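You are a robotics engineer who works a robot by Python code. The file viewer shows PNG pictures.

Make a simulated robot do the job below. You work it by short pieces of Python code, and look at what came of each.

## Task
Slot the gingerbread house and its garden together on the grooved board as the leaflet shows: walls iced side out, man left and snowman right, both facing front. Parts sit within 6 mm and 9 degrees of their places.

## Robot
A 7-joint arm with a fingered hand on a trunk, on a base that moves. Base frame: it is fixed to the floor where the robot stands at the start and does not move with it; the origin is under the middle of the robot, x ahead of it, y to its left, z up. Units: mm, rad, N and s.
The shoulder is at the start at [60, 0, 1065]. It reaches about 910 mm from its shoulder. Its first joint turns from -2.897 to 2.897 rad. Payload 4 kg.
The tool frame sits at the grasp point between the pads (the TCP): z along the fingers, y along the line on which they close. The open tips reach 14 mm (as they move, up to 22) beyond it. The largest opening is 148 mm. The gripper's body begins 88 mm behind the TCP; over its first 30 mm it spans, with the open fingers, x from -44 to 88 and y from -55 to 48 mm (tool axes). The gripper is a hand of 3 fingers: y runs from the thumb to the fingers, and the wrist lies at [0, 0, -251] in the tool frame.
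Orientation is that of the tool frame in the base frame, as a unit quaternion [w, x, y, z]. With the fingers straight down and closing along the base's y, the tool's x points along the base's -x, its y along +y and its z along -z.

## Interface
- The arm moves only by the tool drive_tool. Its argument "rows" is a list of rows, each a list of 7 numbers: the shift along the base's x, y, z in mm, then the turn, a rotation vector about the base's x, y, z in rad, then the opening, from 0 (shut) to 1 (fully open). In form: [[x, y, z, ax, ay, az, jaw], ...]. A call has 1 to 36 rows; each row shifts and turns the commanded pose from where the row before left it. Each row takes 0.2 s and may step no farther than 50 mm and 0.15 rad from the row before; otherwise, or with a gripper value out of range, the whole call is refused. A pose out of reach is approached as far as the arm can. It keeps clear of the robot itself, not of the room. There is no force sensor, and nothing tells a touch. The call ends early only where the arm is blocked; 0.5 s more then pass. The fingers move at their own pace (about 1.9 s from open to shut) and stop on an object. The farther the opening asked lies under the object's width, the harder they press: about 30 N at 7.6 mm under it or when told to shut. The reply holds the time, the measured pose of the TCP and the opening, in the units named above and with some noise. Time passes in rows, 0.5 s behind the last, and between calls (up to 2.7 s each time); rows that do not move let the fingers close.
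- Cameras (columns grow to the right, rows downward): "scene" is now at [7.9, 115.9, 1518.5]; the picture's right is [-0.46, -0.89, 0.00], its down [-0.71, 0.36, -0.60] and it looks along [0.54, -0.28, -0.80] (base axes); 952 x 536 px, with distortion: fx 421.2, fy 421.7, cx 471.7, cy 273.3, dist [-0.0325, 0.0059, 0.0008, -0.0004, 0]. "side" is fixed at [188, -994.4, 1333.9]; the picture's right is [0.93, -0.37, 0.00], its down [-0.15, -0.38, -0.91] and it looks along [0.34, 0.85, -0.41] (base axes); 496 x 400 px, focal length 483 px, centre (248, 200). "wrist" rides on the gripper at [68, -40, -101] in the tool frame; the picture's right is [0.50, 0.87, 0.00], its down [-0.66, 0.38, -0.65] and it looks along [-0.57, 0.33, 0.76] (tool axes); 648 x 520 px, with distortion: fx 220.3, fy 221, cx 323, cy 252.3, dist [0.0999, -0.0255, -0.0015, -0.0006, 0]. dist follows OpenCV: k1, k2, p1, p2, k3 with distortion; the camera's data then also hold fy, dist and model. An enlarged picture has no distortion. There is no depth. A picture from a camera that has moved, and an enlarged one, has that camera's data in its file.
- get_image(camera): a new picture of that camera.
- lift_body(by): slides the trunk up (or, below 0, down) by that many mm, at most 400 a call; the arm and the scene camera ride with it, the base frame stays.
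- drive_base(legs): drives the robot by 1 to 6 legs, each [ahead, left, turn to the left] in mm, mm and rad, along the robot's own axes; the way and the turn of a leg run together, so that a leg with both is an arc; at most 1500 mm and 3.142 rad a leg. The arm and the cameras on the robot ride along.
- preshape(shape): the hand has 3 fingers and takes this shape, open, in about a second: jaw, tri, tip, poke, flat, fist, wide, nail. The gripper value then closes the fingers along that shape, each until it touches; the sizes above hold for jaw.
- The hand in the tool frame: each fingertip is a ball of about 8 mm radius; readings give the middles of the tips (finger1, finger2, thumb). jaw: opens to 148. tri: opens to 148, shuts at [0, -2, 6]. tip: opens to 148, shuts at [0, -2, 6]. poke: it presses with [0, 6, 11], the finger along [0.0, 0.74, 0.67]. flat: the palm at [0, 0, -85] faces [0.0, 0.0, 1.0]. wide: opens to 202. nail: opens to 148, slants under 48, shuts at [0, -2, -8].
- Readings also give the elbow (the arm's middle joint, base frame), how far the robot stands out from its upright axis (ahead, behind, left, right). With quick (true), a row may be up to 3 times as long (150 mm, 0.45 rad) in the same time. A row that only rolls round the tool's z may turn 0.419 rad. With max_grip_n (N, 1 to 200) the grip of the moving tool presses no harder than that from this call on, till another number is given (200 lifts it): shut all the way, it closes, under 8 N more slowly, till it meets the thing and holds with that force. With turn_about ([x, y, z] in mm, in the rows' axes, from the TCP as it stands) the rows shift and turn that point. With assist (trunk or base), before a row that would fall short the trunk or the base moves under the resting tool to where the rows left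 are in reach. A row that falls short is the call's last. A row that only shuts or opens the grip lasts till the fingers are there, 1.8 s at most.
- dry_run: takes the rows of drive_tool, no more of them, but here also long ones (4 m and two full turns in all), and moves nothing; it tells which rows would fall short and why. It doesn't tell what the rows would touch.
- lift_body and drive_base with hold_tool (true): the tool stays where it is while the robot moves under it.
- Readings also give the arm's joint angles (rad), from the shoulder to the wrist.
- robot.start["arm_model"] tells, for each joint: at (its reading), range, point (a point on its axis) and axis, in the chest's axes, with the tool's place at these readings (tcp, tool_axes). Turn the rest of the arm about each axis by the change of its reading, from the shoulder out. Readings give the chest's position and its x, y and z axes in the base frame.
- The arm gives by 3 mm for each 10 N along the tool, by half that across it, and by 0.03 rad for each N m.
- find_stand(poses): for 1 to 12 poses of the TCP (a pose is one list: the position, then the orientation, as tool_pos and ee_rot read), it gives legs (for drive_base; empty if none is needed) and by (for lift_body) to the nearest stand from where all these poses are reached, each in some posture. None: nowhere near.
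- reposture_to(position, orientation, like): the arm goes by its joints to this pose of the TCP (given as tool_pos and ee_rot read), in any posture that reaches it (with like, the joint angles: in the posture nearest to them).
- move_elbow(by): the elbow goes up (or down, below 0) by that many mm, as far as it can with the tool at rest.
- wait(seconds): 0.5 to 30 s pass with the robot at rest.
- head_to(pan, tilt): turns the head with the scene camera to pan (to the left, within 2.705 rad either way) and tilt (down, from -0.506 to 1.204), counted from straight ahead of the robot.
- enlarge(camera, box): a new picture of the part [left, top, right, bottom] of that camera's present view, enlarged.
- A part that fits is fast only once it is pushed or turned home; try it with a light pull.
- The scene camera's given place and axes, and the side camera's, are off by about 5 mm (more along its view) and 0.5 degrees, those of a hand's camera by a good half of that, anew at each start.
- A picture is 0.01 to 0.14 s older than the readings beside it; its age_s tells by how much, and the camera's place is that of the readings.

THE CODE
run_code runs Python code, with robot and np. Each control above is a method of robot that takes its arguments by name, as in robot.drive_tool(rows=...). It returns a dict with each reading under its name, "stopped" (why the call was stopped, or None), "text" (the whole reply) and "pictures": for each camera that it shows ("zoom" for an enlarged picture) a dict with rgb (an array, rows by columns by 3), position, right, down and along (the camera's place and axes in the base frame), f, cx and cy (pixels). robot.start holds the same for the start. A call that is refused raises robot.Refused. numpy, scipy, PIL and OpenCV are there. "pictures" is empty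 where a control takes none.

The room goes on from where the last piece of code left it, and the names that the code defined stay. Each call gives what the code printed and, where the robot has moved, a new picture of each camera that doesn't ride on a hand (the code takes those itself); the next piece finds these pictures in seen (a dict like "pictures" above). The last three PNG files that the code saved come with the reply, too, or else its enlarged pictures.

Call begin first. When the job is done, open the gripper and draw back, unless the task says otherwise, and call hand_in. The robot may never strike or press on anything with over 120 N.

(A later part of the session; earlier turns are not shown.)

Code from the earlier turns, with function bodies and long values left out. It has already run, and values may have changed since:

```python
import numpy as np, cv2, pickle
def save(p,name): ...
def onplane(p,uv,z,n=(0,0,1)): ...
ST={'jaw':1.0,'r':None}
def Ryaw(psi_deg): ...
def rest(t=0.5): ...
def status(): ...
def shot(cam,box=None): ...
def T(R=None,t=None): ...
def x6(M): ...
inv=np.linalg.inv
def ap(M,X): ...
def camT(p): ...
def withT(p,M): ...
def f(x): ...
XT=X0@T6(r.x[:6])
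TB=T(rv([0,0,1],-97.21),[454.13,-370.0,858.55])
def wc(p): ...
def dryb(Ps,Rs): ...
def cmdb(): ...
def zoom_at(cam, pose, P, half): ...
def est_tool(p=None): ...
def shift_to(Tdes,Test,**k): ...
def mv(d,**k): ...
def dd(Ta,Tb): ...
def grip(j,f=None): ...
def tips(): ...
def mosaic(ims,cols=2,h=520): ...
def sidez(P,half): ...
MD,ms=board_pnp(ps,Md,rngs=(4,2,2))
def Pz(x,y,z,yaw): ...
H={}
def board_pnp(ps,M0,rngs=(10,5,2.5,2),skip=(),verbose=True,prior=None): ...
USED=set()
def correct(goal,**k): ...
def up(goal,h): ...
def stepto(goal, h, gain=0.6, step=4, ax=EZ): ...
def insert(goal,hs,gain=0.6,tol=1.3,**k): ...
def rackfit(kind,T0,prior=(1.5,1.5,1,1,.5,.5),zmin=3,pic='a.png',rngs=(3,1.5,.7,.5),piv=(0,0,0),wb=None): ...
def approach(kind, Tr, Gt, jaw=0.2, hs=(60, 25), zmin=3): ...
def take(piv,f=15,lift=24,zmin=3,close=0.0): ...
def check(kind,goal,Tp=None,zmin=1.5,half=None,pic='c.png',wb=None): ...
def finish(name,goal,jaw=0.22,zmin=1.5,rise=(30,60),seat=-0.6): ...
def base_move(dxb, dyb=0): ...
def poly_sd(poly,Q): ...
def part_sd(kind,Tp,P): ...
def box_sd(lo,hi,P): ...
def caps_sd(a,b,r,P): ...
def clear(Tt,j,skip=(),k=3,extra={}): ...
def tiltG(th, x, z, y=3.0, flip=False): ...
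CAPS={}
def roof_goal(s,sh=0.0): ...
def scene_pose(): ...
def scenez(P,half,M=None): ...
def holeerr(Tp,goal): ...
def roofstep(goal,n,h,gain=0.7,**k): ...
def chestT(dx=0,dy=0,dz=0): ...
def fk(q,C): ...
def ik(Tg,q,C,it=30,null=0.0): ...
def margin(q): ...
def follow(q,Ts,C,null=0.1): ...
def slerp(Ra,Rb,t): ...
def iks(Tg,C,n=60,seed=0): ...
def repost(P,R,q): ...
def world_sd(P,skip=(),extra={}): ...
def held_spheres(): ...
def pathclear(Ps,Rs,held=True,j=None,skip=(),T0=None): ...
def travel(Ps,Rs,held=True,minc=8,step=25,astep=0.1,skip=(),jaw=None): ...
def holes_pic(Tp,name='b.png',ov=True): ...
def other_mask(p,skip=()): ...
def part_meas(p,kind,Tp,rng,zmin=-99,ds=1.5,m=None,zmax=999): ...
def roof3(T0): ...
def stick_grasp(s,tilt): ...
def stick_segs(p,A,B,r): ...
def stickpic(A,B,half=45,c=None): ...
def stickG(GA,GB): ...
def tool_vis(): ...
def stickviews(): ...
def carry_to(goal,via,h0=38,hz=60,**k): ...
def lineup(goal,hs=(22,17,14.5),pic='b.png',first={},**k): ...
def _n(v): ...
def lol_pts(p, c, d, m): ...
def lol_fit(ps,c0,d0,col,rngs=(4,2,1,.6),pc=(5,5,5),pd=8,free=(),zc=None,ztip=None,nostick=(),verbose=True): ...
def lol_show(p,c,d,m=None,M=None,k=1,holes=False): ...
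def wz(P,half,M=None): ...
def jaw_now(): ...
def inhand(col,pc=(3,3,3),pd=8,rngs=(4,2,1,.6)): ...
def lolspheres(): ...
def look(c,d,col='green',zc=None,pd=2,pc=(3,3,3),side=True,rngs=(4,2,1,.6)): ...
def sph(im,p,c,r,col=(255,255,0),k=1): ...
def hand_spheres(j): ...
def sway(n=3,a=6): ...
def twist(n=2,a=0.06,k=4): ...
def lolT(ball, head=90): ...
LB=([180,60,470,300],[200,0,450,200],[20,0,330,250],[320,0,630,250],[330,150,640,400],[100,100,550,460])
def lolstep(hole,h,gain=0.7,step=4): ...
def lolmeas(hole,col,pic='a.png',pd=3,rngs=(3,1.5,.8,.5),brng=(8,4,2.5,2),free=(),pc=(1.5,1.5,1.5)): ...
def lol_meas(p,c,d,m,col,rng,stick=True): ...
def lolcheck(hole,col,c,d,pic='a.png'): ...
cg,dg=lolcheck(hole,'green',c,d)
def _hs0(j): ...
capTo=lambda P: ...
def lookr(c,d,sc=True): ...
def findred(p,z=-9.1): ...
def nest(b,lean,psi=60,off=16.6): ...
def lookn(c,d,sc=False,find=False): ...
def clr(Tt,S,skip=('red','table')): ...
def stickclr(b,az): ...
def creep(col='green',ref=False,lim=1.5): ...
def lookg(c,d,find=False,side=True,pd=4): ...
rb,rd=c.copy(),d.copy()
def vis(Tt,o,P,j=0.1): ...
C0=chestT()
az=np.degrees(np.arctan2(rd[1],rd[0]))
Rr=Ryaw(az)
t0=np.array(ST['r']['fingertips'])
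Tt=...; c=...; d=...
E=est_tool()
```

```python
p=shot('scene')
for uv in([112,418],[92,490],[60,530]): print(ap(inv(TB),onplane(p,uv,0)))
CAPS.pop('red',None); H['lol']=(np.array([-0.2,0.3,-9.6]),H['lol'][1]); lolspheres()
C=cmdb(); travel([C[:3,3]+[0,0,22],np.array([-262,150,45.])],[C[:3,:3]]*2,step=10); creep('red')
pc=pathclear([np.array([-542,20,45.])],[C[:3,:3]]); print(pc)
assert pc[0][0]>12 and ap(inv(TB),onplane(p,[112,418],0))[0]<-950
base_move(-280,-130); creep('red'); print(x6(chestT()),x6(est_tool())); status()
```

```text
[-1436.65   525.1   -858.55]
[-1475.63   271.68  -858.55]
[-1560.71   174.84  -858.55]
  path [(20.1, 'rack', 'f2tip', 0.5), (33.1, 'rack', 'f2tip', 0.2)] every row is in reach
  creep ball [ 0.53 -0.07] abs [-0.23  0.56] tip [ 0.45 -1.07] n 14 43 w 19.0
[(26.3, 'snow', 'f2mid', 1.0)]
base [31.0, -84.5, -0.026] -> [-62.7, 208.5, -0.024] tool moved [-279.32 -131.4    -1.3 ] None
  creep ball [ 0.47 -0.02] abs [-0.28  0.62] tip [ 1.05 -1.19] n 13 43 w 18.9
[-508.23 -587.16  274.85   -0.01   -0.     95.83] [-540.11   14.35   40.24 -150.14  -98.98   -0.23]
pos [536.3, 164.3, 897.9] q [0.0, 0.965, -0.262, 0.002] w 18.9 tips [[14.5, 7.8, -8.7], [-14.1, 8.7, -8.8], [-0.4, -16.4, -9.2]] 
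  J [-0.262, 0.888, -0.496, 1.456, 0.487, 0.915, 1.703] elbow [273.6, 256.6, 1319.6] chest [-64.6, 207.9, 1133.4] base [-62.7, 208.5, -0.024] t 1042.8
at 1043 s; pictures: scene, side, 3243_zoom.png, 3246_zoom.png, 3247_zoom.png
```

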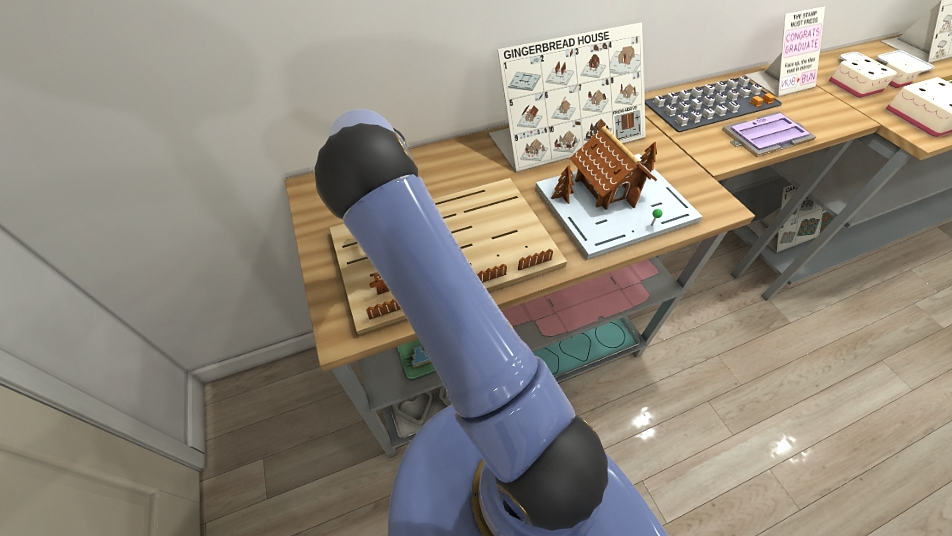

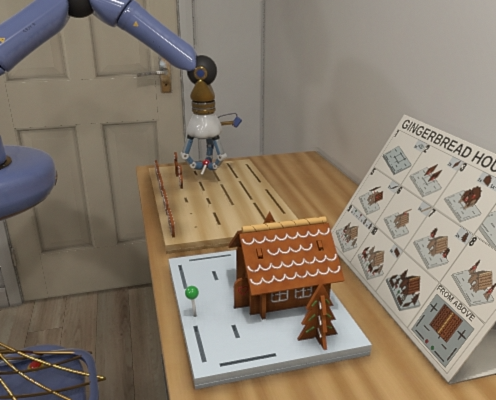

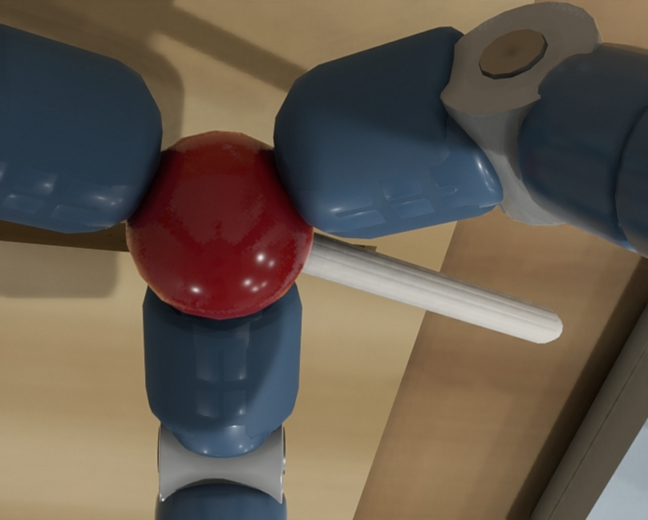

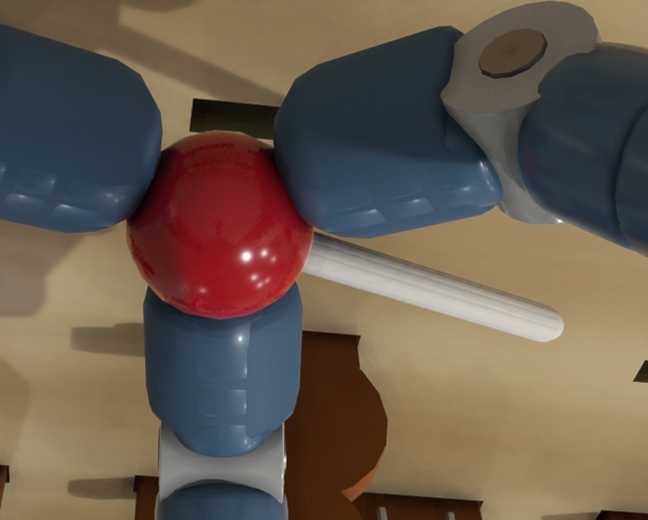

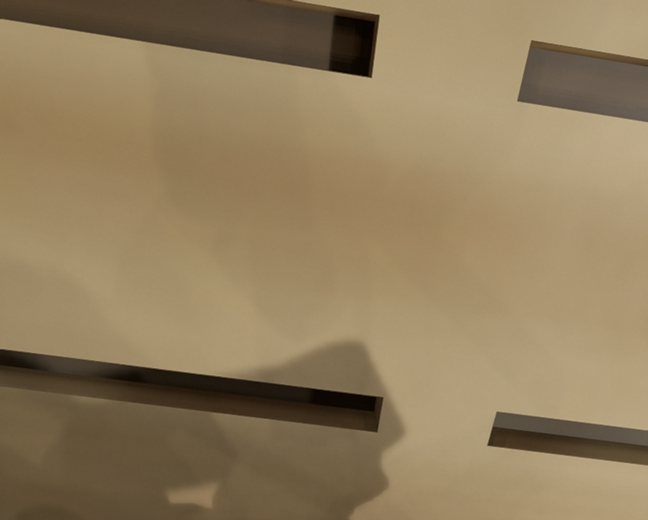

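```python
exec(open('/workdir/runs/start0/lib25.py').read().replace('n<10','n<5'))
Ts=[T(Ryaw(-35),[-400,10,62]),T(Ryaw(-70),[-235,-85,70]),T(Ryaw(-112),[-125,-112,80])]
Ta=lolT([-75,-112,100],68); Tb=lolT([-27,-108,82],68)
Ts+=[T(slerp(Ts[-1][:3,:3],Ta[:3,:3],0.5),(Ts[-1][:3,3]+Ta[:3,3])/2+[0,0,5]),Ta,Tb]
Ps=[t[:3,3] for t in Ts]; Rs=[t[:3,:3] for t in Ts]
pc=pathclear(Ps,Rs); print(pc); txt=dryb(Ps+[lolT([-27,-108,42],68)[:3,3]],Rs+[Rs[-1]]); print(txt)
q0=np.array(ST['r']['joint angles'],float); mm,qs=follow(q0,Ts,chestT()); print(mm); print(np.round(qs,2))
assert txt.startswith('every') and min(p[0] for p in pc)>12 and mm>0.2
for t in Ts:
    travel([t[:3,3]],[t[:3,:3]],step=10,astep=0.05); creep('red'); print(ST['r']['joint angles'])
hole=np.array([-27,-108,0.]); H['zfloor']=3
e=lolmeas(hole,'red',brng=(14,7,3,2),rngs=(5,3,1.5,.8,.5))
```

```text
[(22.4, 'snow', 'f2mid', 0.09), (32.0, 'f4', 'HELD', 0.73), (36.7, 'f4', 'f2tip', 0.11), (60.2, 'roofL', 'thtip', 0.12), (45.0, 'board', 'HELD', 1.0), (15.4, 'greenUp', 'f1tip', 1.0)]
every row is in reach
fingertips at the last pose, as now bent (base frame): [[338.0, -342.0, 889.0], [352.0, -318.0, 889.0], [348.0, -332.0, 913.0]]
0.3444548125867719
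[[-0.03  0.89 -0.56  1.41  0.52  0.99  1.64]
 [ 0.2   0.86 -0.71  1.54  0.63  0.99  1.8 ]
 [ 0.39  1.02 -0.86  1.29  0.77  1.17  2.33]
 [ 0.69  0.67 -0.42  1.89  1.72  0.56  1.14]
 [ 0.92  0.97 -0.29  1.98  2.52  1.39  0.32]
 [ 0.99  1.07 -0.28  1.78  2.47  1.33  0.38]]
  path [(22.4, 'snow', 'f2mid', 0.09)] every row is in reach
  creep ball [0.42 0.02] abs [-0.34  0.65] tip [ 0.87 -0.66] n 13 43 w 18.7
[-0.037, 0.876, -0.555, 1.44, 0.506, 0.97, 1.644]
  path [(32.0, 'f4', 'HELD', 0.73)] every row is in reach
  creep ball [ 0.56 -0.03] abs [-0.2  0.6] tip [ 1.1  -1.46] n 20 43 w 18.7
[0.213, 0.852, -0.693, 1.546, 0.614, 0.967, 1.805]
  path [(36.7, 'f4', 'f2tip', 0.11)] every row is in reach
  creep ball [-0.03 -0.03] abs [-0.79  0.6 ] tip [ 0.21 -1.69] n 22 42 w 19.2
[0.407, 1.0, -0.824, 1.299, 0.737, 1.155, 2.344]
  path [(60.2, 'roofL', 'thtip', 0.12)] every row is in reach
  creep ball [-0.15 -0.28] abs [-0.91  0.35] tip [ 0.93 -2.31] n 22 40 w 18.9
[0.723, 0.663, -0.386, 1.902, 1.723, 0.532, 1.127]
  path [(45.0, 'board', 'HELD', 1.0)] every row is in reach
  creep ball [-0.8  -0.37] abs [-1.55  0.26] tip [-0.1  -2.95] n 28 40 w 18.7
[0.915, 0.981, -0.297, 1.979, 2.52, 1.4, 0.326]
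  path [(15.4, 'greenUp', 'f1tip', 1.0)] every row is in reach
  creep ball [-1.03 -0.33] abs [-1.78  0.3 ] tip [-0.31 -2.81] n 29 40 w 18.8
[0.974, 1.08, -0.302, 1.785, 2.477, 1.349, 0.4]
  board n 647 vs arm [ 0.17 -1.3  -1.06]  n [(21, 41), (0, 0), (14, 0)]
  tip-hole [ 2.6  -4.29 24.77] tilt [-1.46 -1.89] in tool [ 0.32 -0.71 -9.75] [0.019, 0.983, 0.185]
at 1066 s; pictures: scene, side, a.png
```

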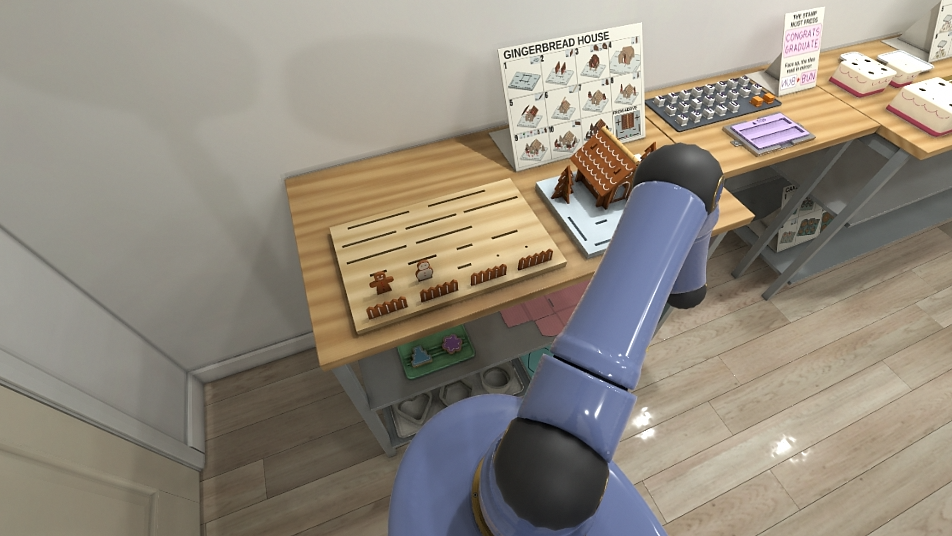

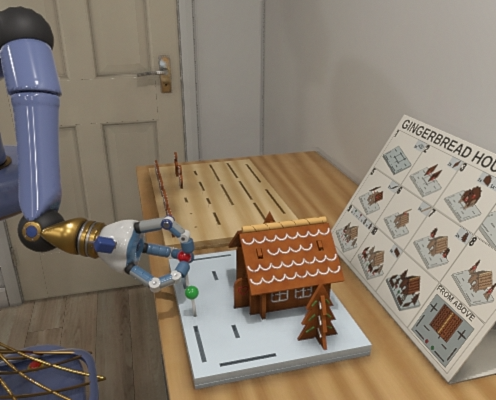

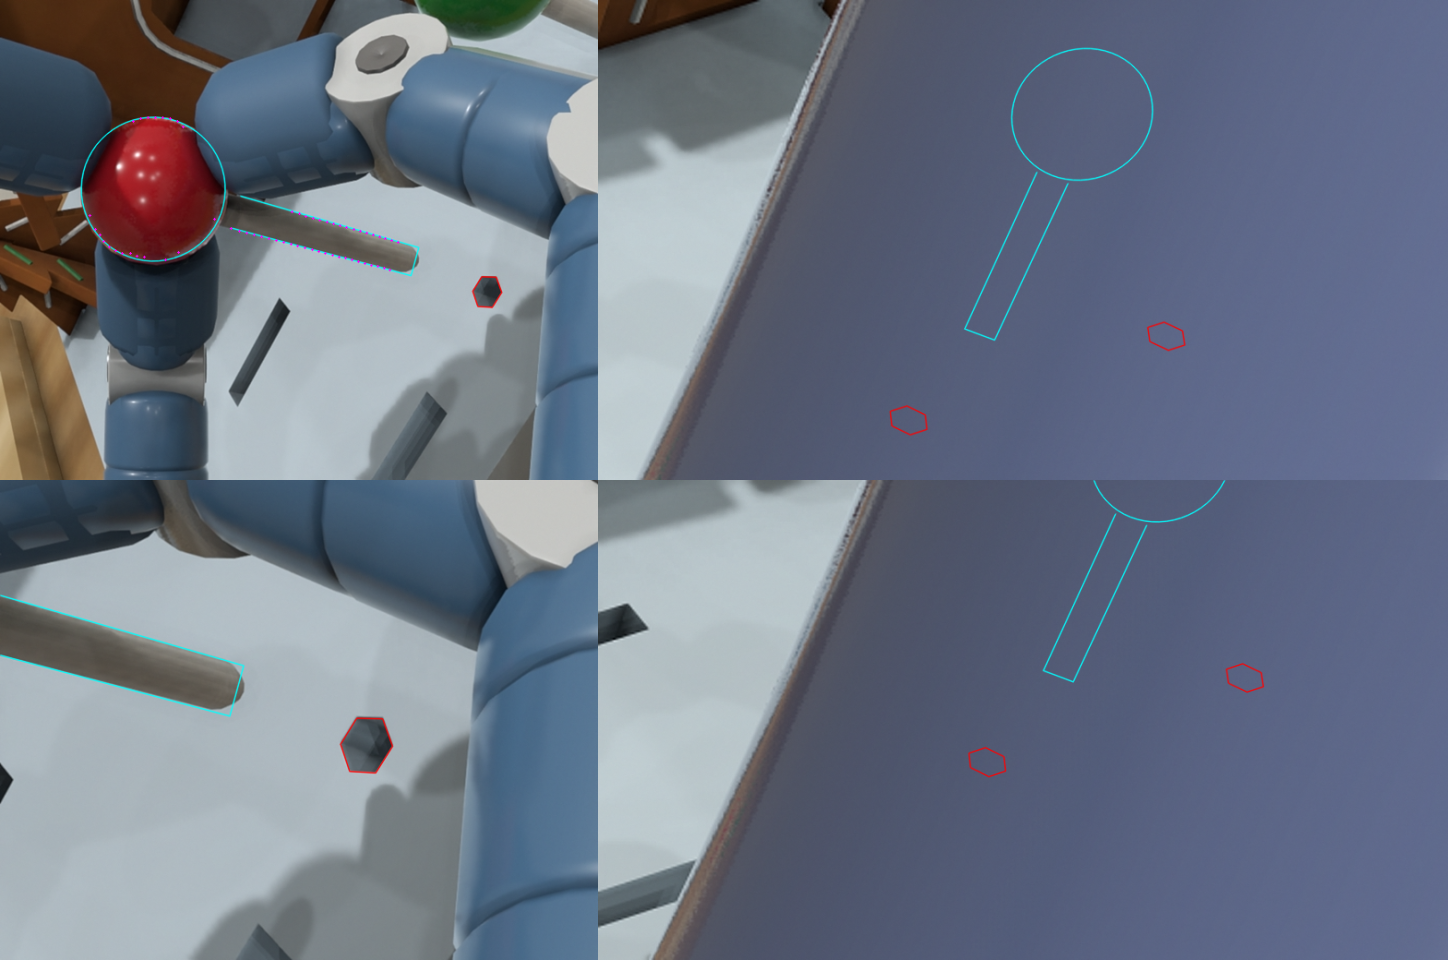

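```python
code='''
def lolmeas2(hole,col,pic='a.png',pd=3,rngs=(3,1.5,.8,.5),brng=(8,4,2.5,2),pc=(1.5,1.5,1.5),sidestick=True,free=()):
    ps=[wc(shot('wrist',b)) for b in LB]
    M,bm=board_pnp(ps,camT(ps[0]),rngs=brng,skip=USED,verbose=False,prior=ST.get('bprior')); print('  board n',sum(len(a[0]) for a in bm),'vs arm',dd(M,camT(ps[0]))[:3],end='')
    Tt=M@inv(XT); H['Tm']=Tt; ct,dt=H['lol']; c0=ap(Tt,ct); d0=Tt[:3,:3]@dt
    pp=[withT(zoom_at('wrist',M,c0+d0*28,40),M),sidez(c0+d0*28,36)]
    c,d,m,ms=lol_fit(pp,c0,d0,col,pc=pc,pd=pd,rngs=rngs,verbose=False,free=free,nostick=() if sidestick else (1,))
    tip=c+d*m['L']; H.update(Tt=Tt,lc=c,ld=d,ps=pp); print('  n',[(int((M_[:,0]<60).sum()),int((M_[:,0]>=60).sum())) for M_ in ms])
    print('  tip-hole',tip-hole,'tilt',np.degrees(-d[:2]),'in tool',ap(inv(Tt),c),np.round(Tt[:3,:3].T@d,3).tolist())
    H['lol']=(ap(inv(Tt),c),Tt[:3,:3].T@d)
    if pic:
        mid=(tip+hole)/2; hf=max(12,abs(tip[2])*0.7+8)
        zz=[withT(zoom_at('wrist',M,mid,hf),M),sidez(tip+[0,0,8],16)]
        save(mosaic([lol_show(p,c,d,m,M_,holes=True) for p,M_ in zip(pp,ms)]+[lol_show(p,c,d,m,holes=True) for p in zz],h=520),pic)
    return tip-hole
'''
open('/workdir/runs/start0/lib26.py','w').write(code); exec(code)
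e=lolmeas2(hole,'red')
```

```text
board n 648 vs arm [ 0.17 -1.3  -1.06]  n [(25, 40), (14, 20)]
  tip-hole [ 2.19 -3.14 25.03] tilt [-1.05 -3.09] in tool [ 0.29 -0.93 -9.78] [0.004, 0.979, 0.202]
at 1066 s; pictures: a.png
```

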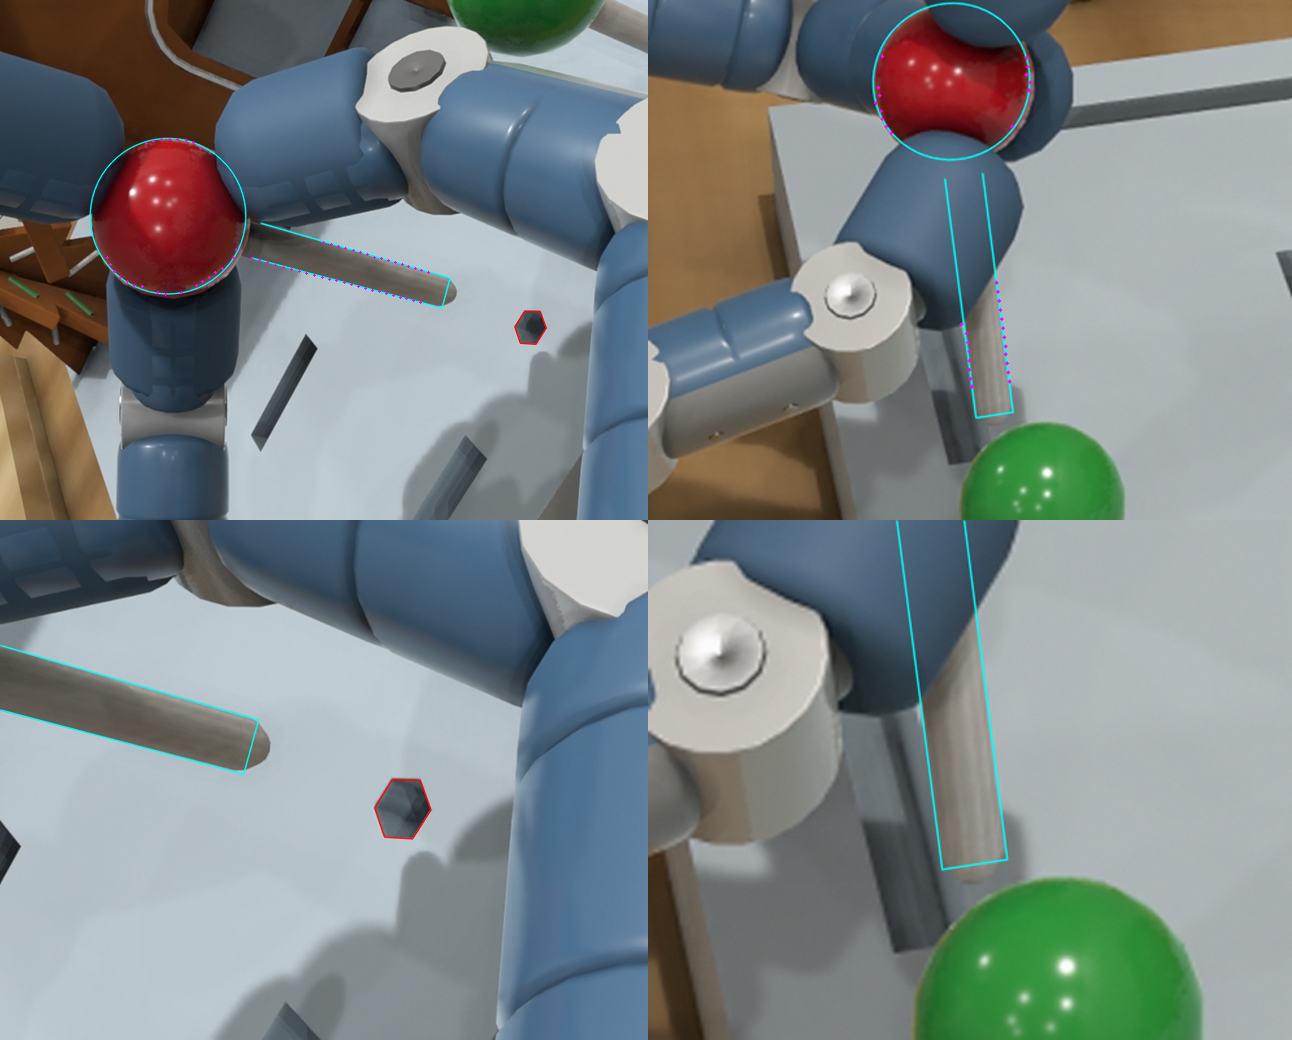

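```python
_lm2=globals().get('_lm2',lol_meas)
def lol_meas(p,c,d,m,col,rng,stick=True):
    M=_lm2(p,c,d,m,col,rng,stick)
    if len(M) and col=='red' and p['cam']=='side':
        o=np.array(p['position'],float); V=_n(lol_pts(p,c,d,m)[0][M[:,0].astype(int)]-o); q=cg-o; t=V@q
        M=M[np.sqrt(q@q-t*t)>13]
    return M
for h,g,kw in ((22,0.9,{}),(15,0.6,{}),(8,0.5,dict(pd=0.4,pc=(.3,.3,.3))),(3.5,0.5,dict(pd=0.4,pc=(.3,.3,.3)))):
    lolstep(hole,h,g); e=lolmeas2(hole,'red',pic='a.png' if h<4 else None,**kw)
print(clear(H['Tt'],0.1,k=2))
```

```text
board n 588 vs arm [ 0.73 -1.72 -0.45]  n [(23, 41), (15, 15)]
  tip-hole [ 0.95  0.9  22.38] tilt [-0.06 -0.33] in tool [-0.08 -1.93 -9.98] [0.001, 0.979, 0.202]
  board n 594 vs arm [-0.15 -0.77 -0.59]  n [(19, 41), (12, 13)]
  tip-hole [-0.42  1.18 16.68] tilt [-0.1  -0.59] in tool [ -0.06  -2.08 -10.12] [0.0, 0.978, 0.207]
  board n 533 vs arm [ 0.43 -1.16 -0.77]  n [(16, 40), (10, 2)]
  tip-hole [0.31 1.14 8.17] tilt [-0.16 -0.22] in tool [  0.09  -2.12 -10.12] [0.004, 0.978, 0.21]
  board n 510 vs arm [ 0.02 -1.35 -0.47]  n [(12, 39), (11, 0)]
  tip-hole [0.95 0.73 3.12] tilt [-0.67 -0.41] in tool [  0.39  -2.08 -10.13] [0.011, 0.976, 0.216]
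[(8.3, 'greenUp', 'f1tip'), (24.9, 'board', 'f2prox')]
at 1071 s; pictures: scene, side, a.png
```

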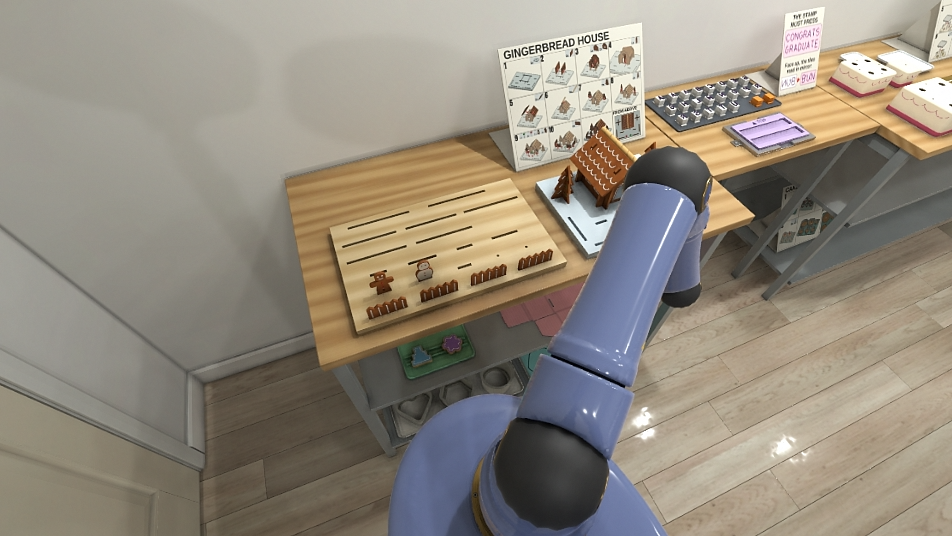

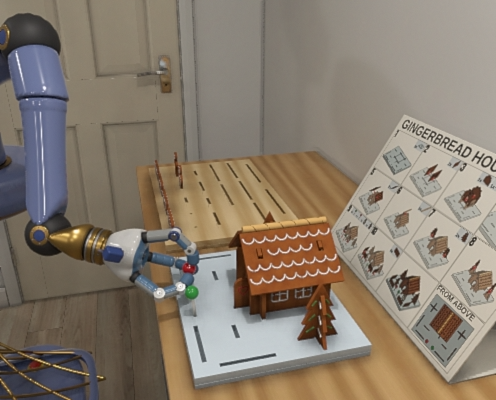

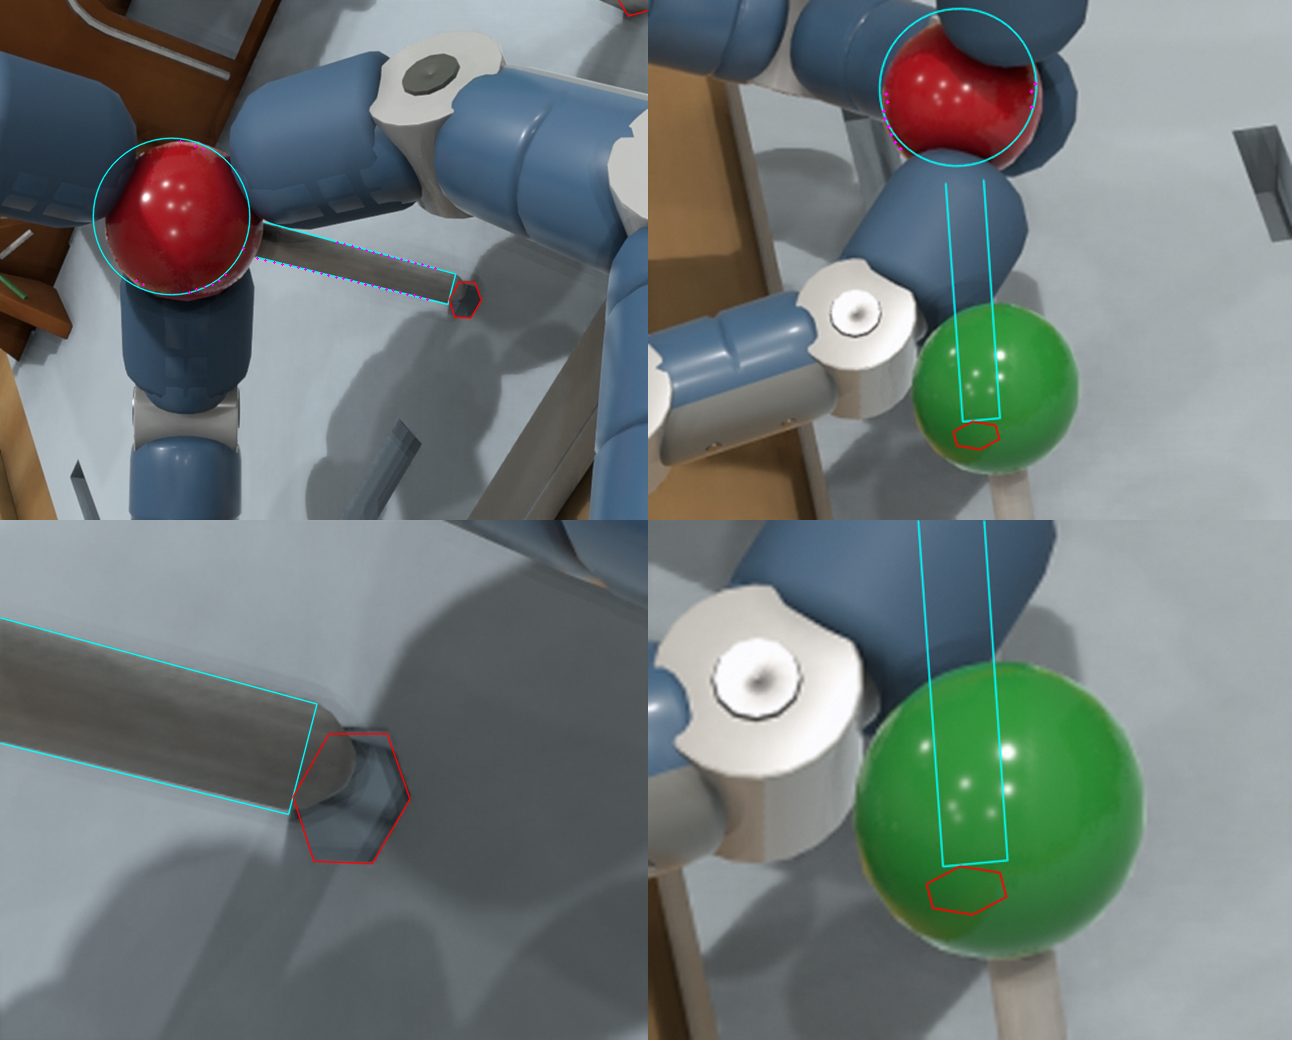

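```python
mv([0,0,13],step=3); rest()
s=open('/workdir/runs/start0/lib20.py').read(); s=s[s.index('def lol_meas'):s.index('def lol_fit')]
s=s.replace("def lol_meas","def _lm0").replace("th=0.22 if col=='green' else 0.5","th=0.22 if col=='green' else H.get('thr',0.5)")
exec(s); H['thr']=0.16
H['lol']=(np.array([0.0,0.0,-10.1]),_n([0.003,0.979,0.205]))
e=lolmeas2(hole,'red',pic=None); e=lolmeas2(hole,'red')
```

```text
board n 600 vs arm [-0.01 -0.97 -1.  ]  n [(13, 40), (12, 10)]
  tip-hole [ 2.29 -2.11 14.14] tilt [-2.34  1.43] in tool [ 0.21 -0.39 -9.83] [0.05, 0.979, 0.197]
  board n 589 vs arm [-0.01 -0.97 -1.  ]  n [(14, 39), (13, 9)]
  tip-hole [ 2.25 -1.97 14.06] tilt [-2.32  1.43] in tool [ 0.13 -0.34 -9.7 ] [0.05, 0.979, 0.197]
at 1073 s; pictures: scene, side, a.png
```

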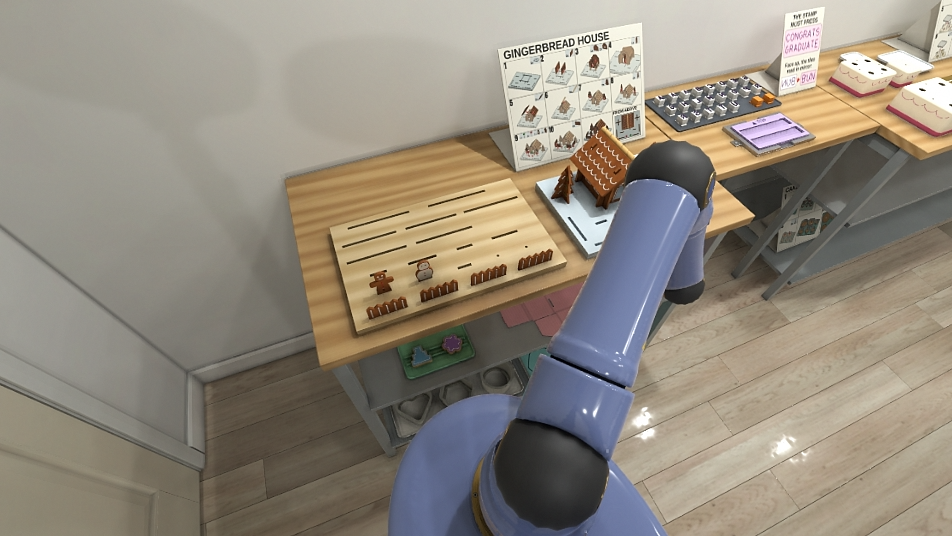

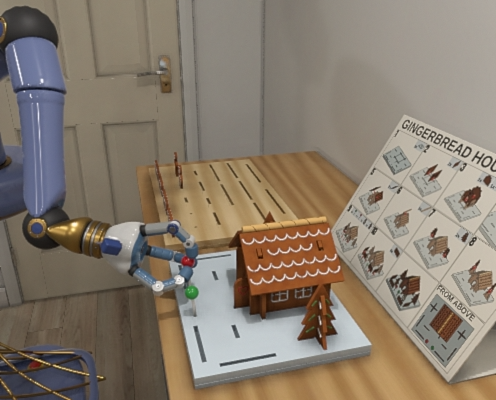

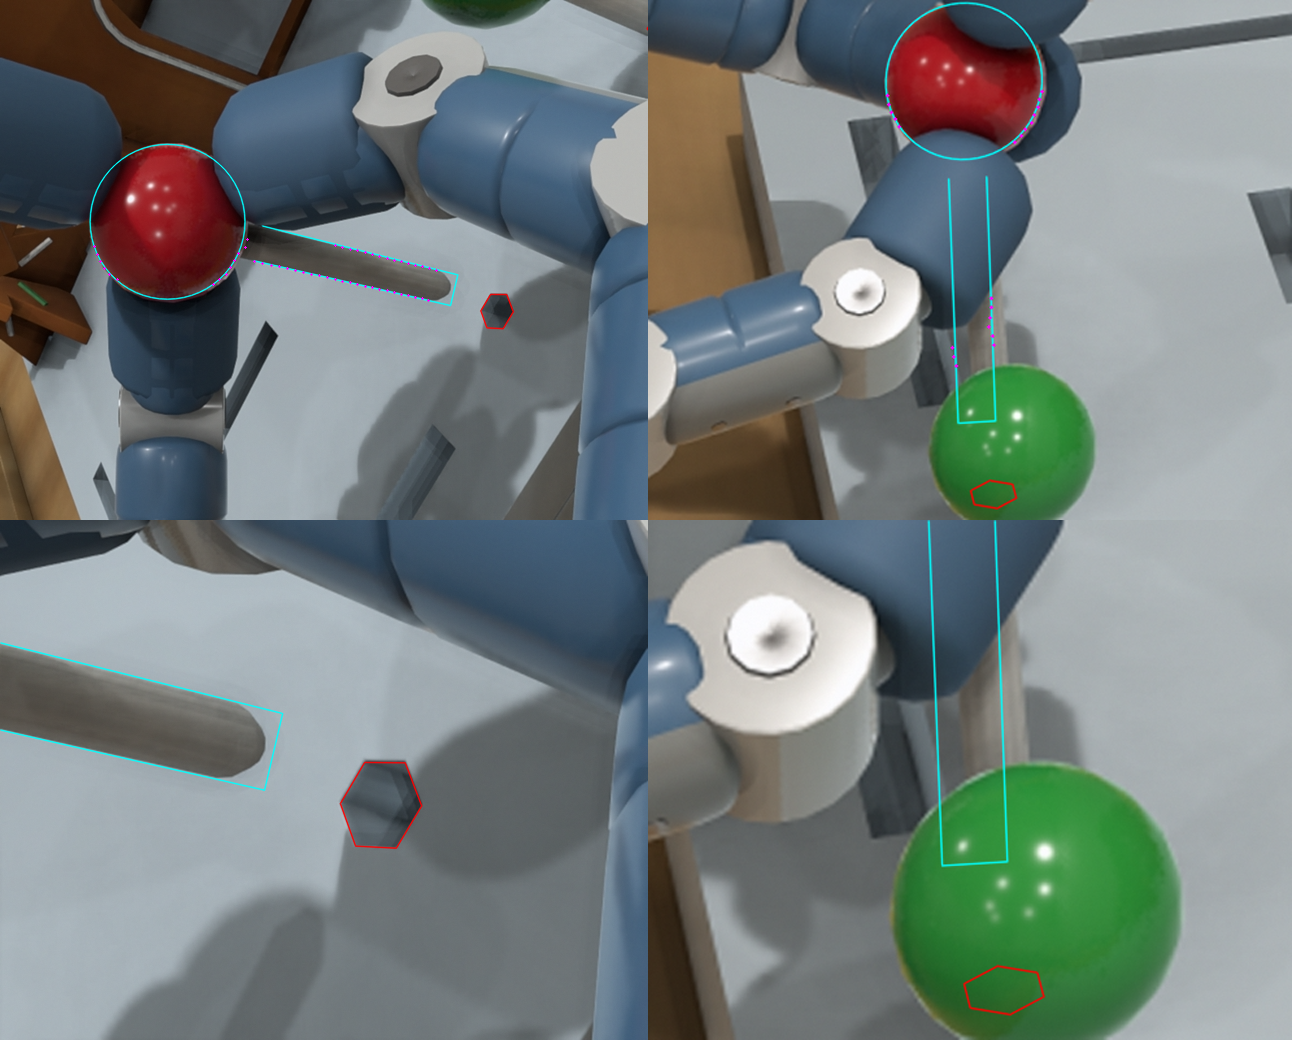

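```python
mv([0,0,11],step=3); rest()
s2=s.replace("if co[2]>co[0]*1.3 and co[2]>co[1]*1.08 and 0: continue","if H.get('warm') and not(ci[0]-ci[2]>3 and co[0]-co[2]<1): continue")
exec(s2); H['warm']=True
H['lol']=(np.array([0.1,-0.2,-9.8]),_n([0.003,0.979,0.205]))
e=lolmeas2(hole,'red',pic=None); e=lolmeas2(hole,'red')
```

```text
board n 615 vs arm [ 0.03 -1.4  -1.1 ]  n [(10, 41), (13, 20)]
  tip-hole [-0.57  1.54 25.85] tilt [ 0.01 -1.71] in tool [ 0.03 -0.43 -9.78] [-0.009, 0.973, 0.232]
  board n 618 vs arm [ 0.03 -1.4  -1.1 ]  n [(10, 41), (13, 20)]
  tip-hole [-0.62  1.65 25.77] tilt [ 0.05 -1.76] in tool [-0.01 -0.37 -9.71] [-0.009, 0.973, 0.232]
at 1074 s; pictures: scene, side, a.png
```

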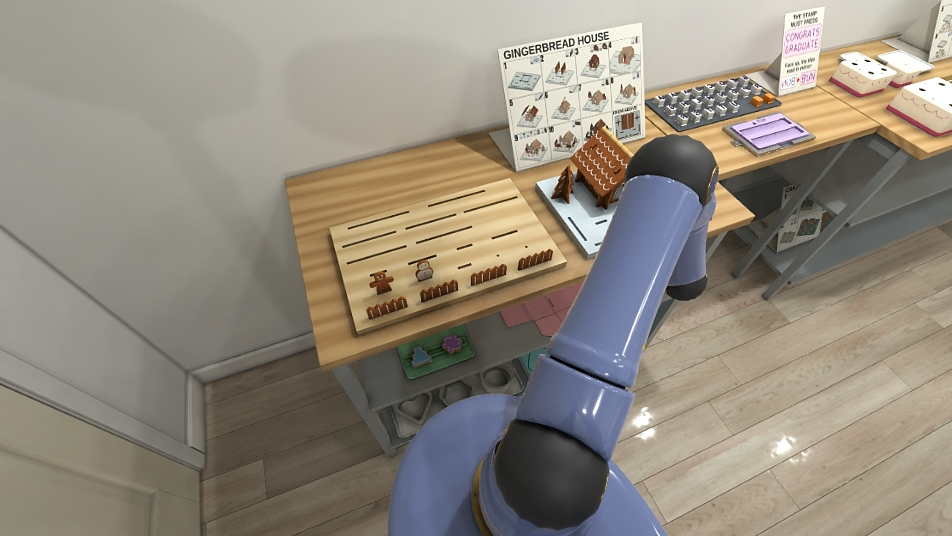

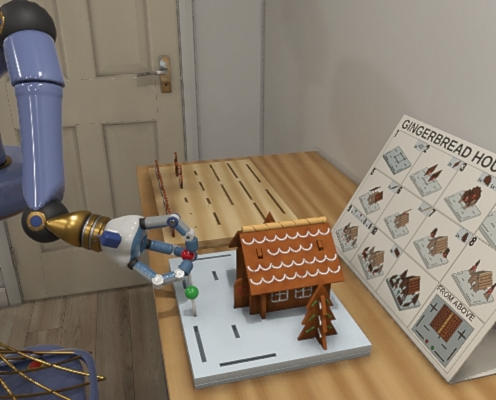

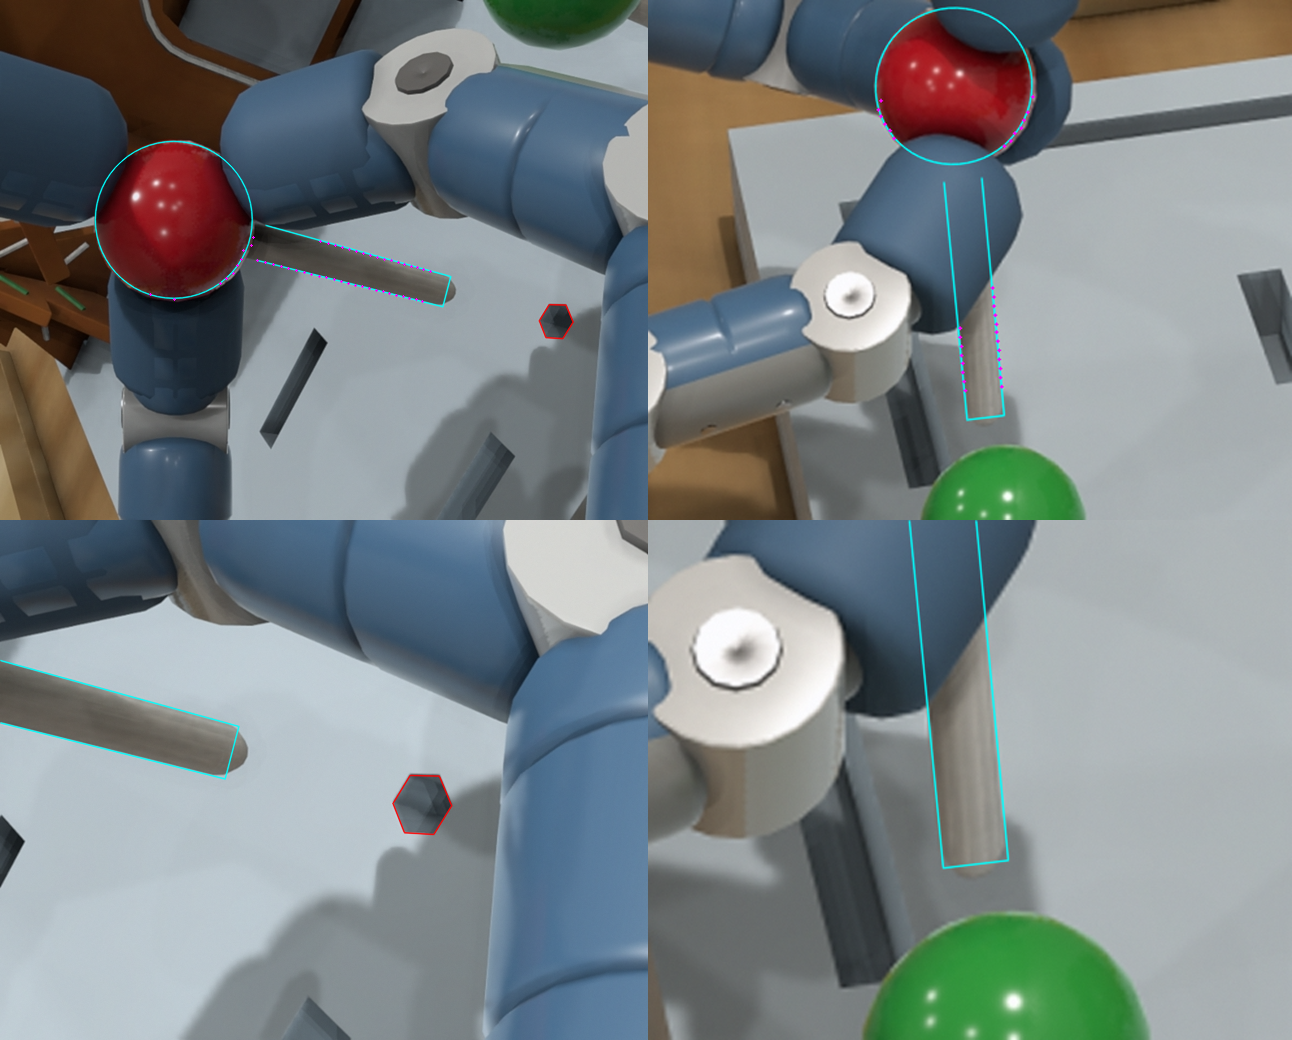

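```python
kw=dict(pd=0.5,pc=(.15,.15,.15),rngs=(1.5,.8,.5))
for h,g in ((17,0.8),(8,0.55),(3,0.5)):
    lolstep(hole,h,g); e=lolmeas2(hole,'red',pic='a.png' if h<4 else None,sidestick=h>10,**kw)
```

```text
board n 626 vs arm [-0.37 -1.73 -0.73]  n [(14, 40), (14, 15)]
  tip-hole [ 1.05 -0.85 18.33] tilt [-0.84 -0.16] in tool [ 0.12 -0.46 -9.74] [0.006, 0.972, 0.236]
  board n 530 vs arm [ 0.32 -1.53 -0.89]  n [(15, 40), (14, 0)]
  tip-hole [-0.63 -0.88  7.54] tilt [-0.11  0.43] in tool [ 0.05 -0.51 -9.8 ] [-0.001, 0.973, 0.23]
  board n 497 vs arm [ 0.02 -1.12 -0.18]  n [(17, 25), (18, 0)]
  tip-hole [-0.3   0.29  2.87] tilt [0.39 0.26] in tool [ 0.05 -0.53 -9.76] [-0.002, 0.973, 0.23]
at 1079 s; pictures: scene, side, a.png
```

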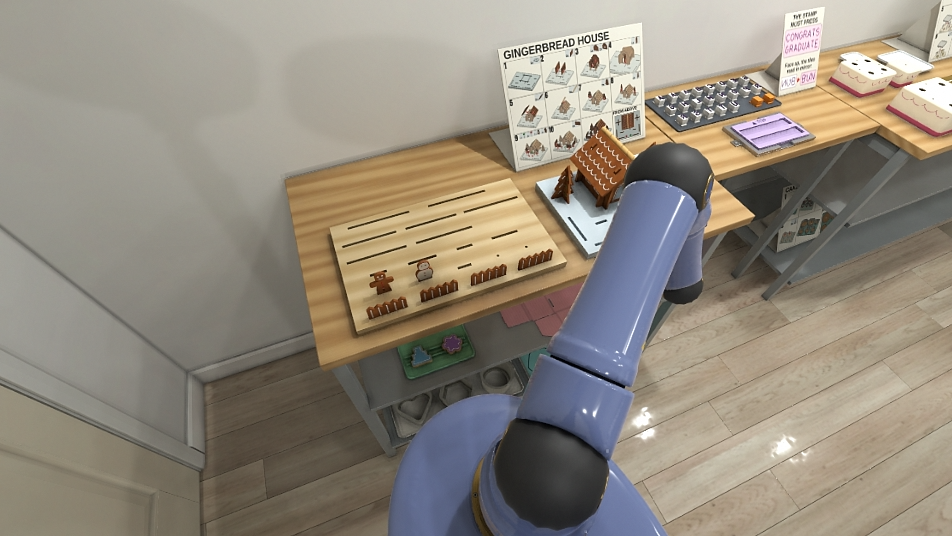

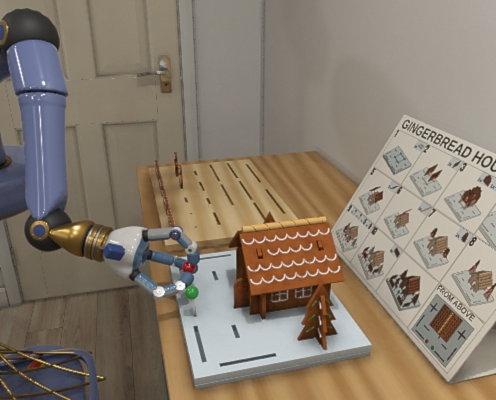

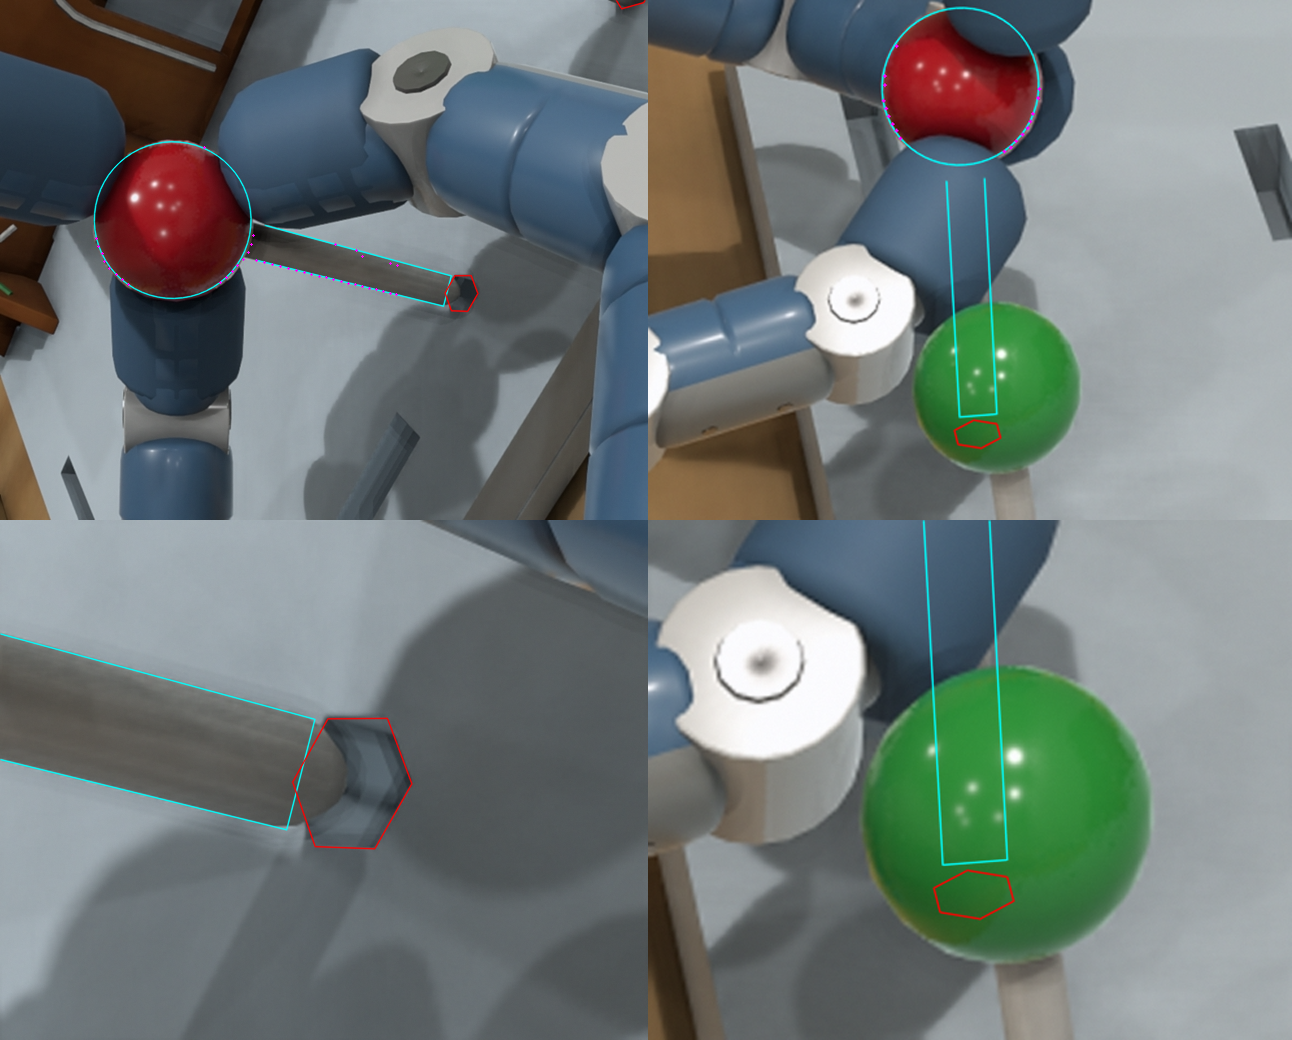

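```python
lolstep(hole+[0,-0.3,0],-1.5,0.5,step=1.5); e=lolmeas2(hole,'red',sidestick=False,pd=1,pc=(.6,.6,.6),rngs=(2,1,.5)); tips()
```

```text
board n 497 vs arm [-0.6  -1.05 -0.8 ]  n [(24, 15), (18, 0)]
  tip-hole [-0.5   0.69 -2.31] tilt [ 0.79 -0.01] in tool [-0.08 -0.69 -9.79] [-0.01, 0.975, 0.223]
w 18.7 [[13.2, 8.1, -8.9], [-14.2, 8.2, -8.7], [0.6, -17.5, -9.0]]
at 1080 s; pictures: scene, side, a.png
```

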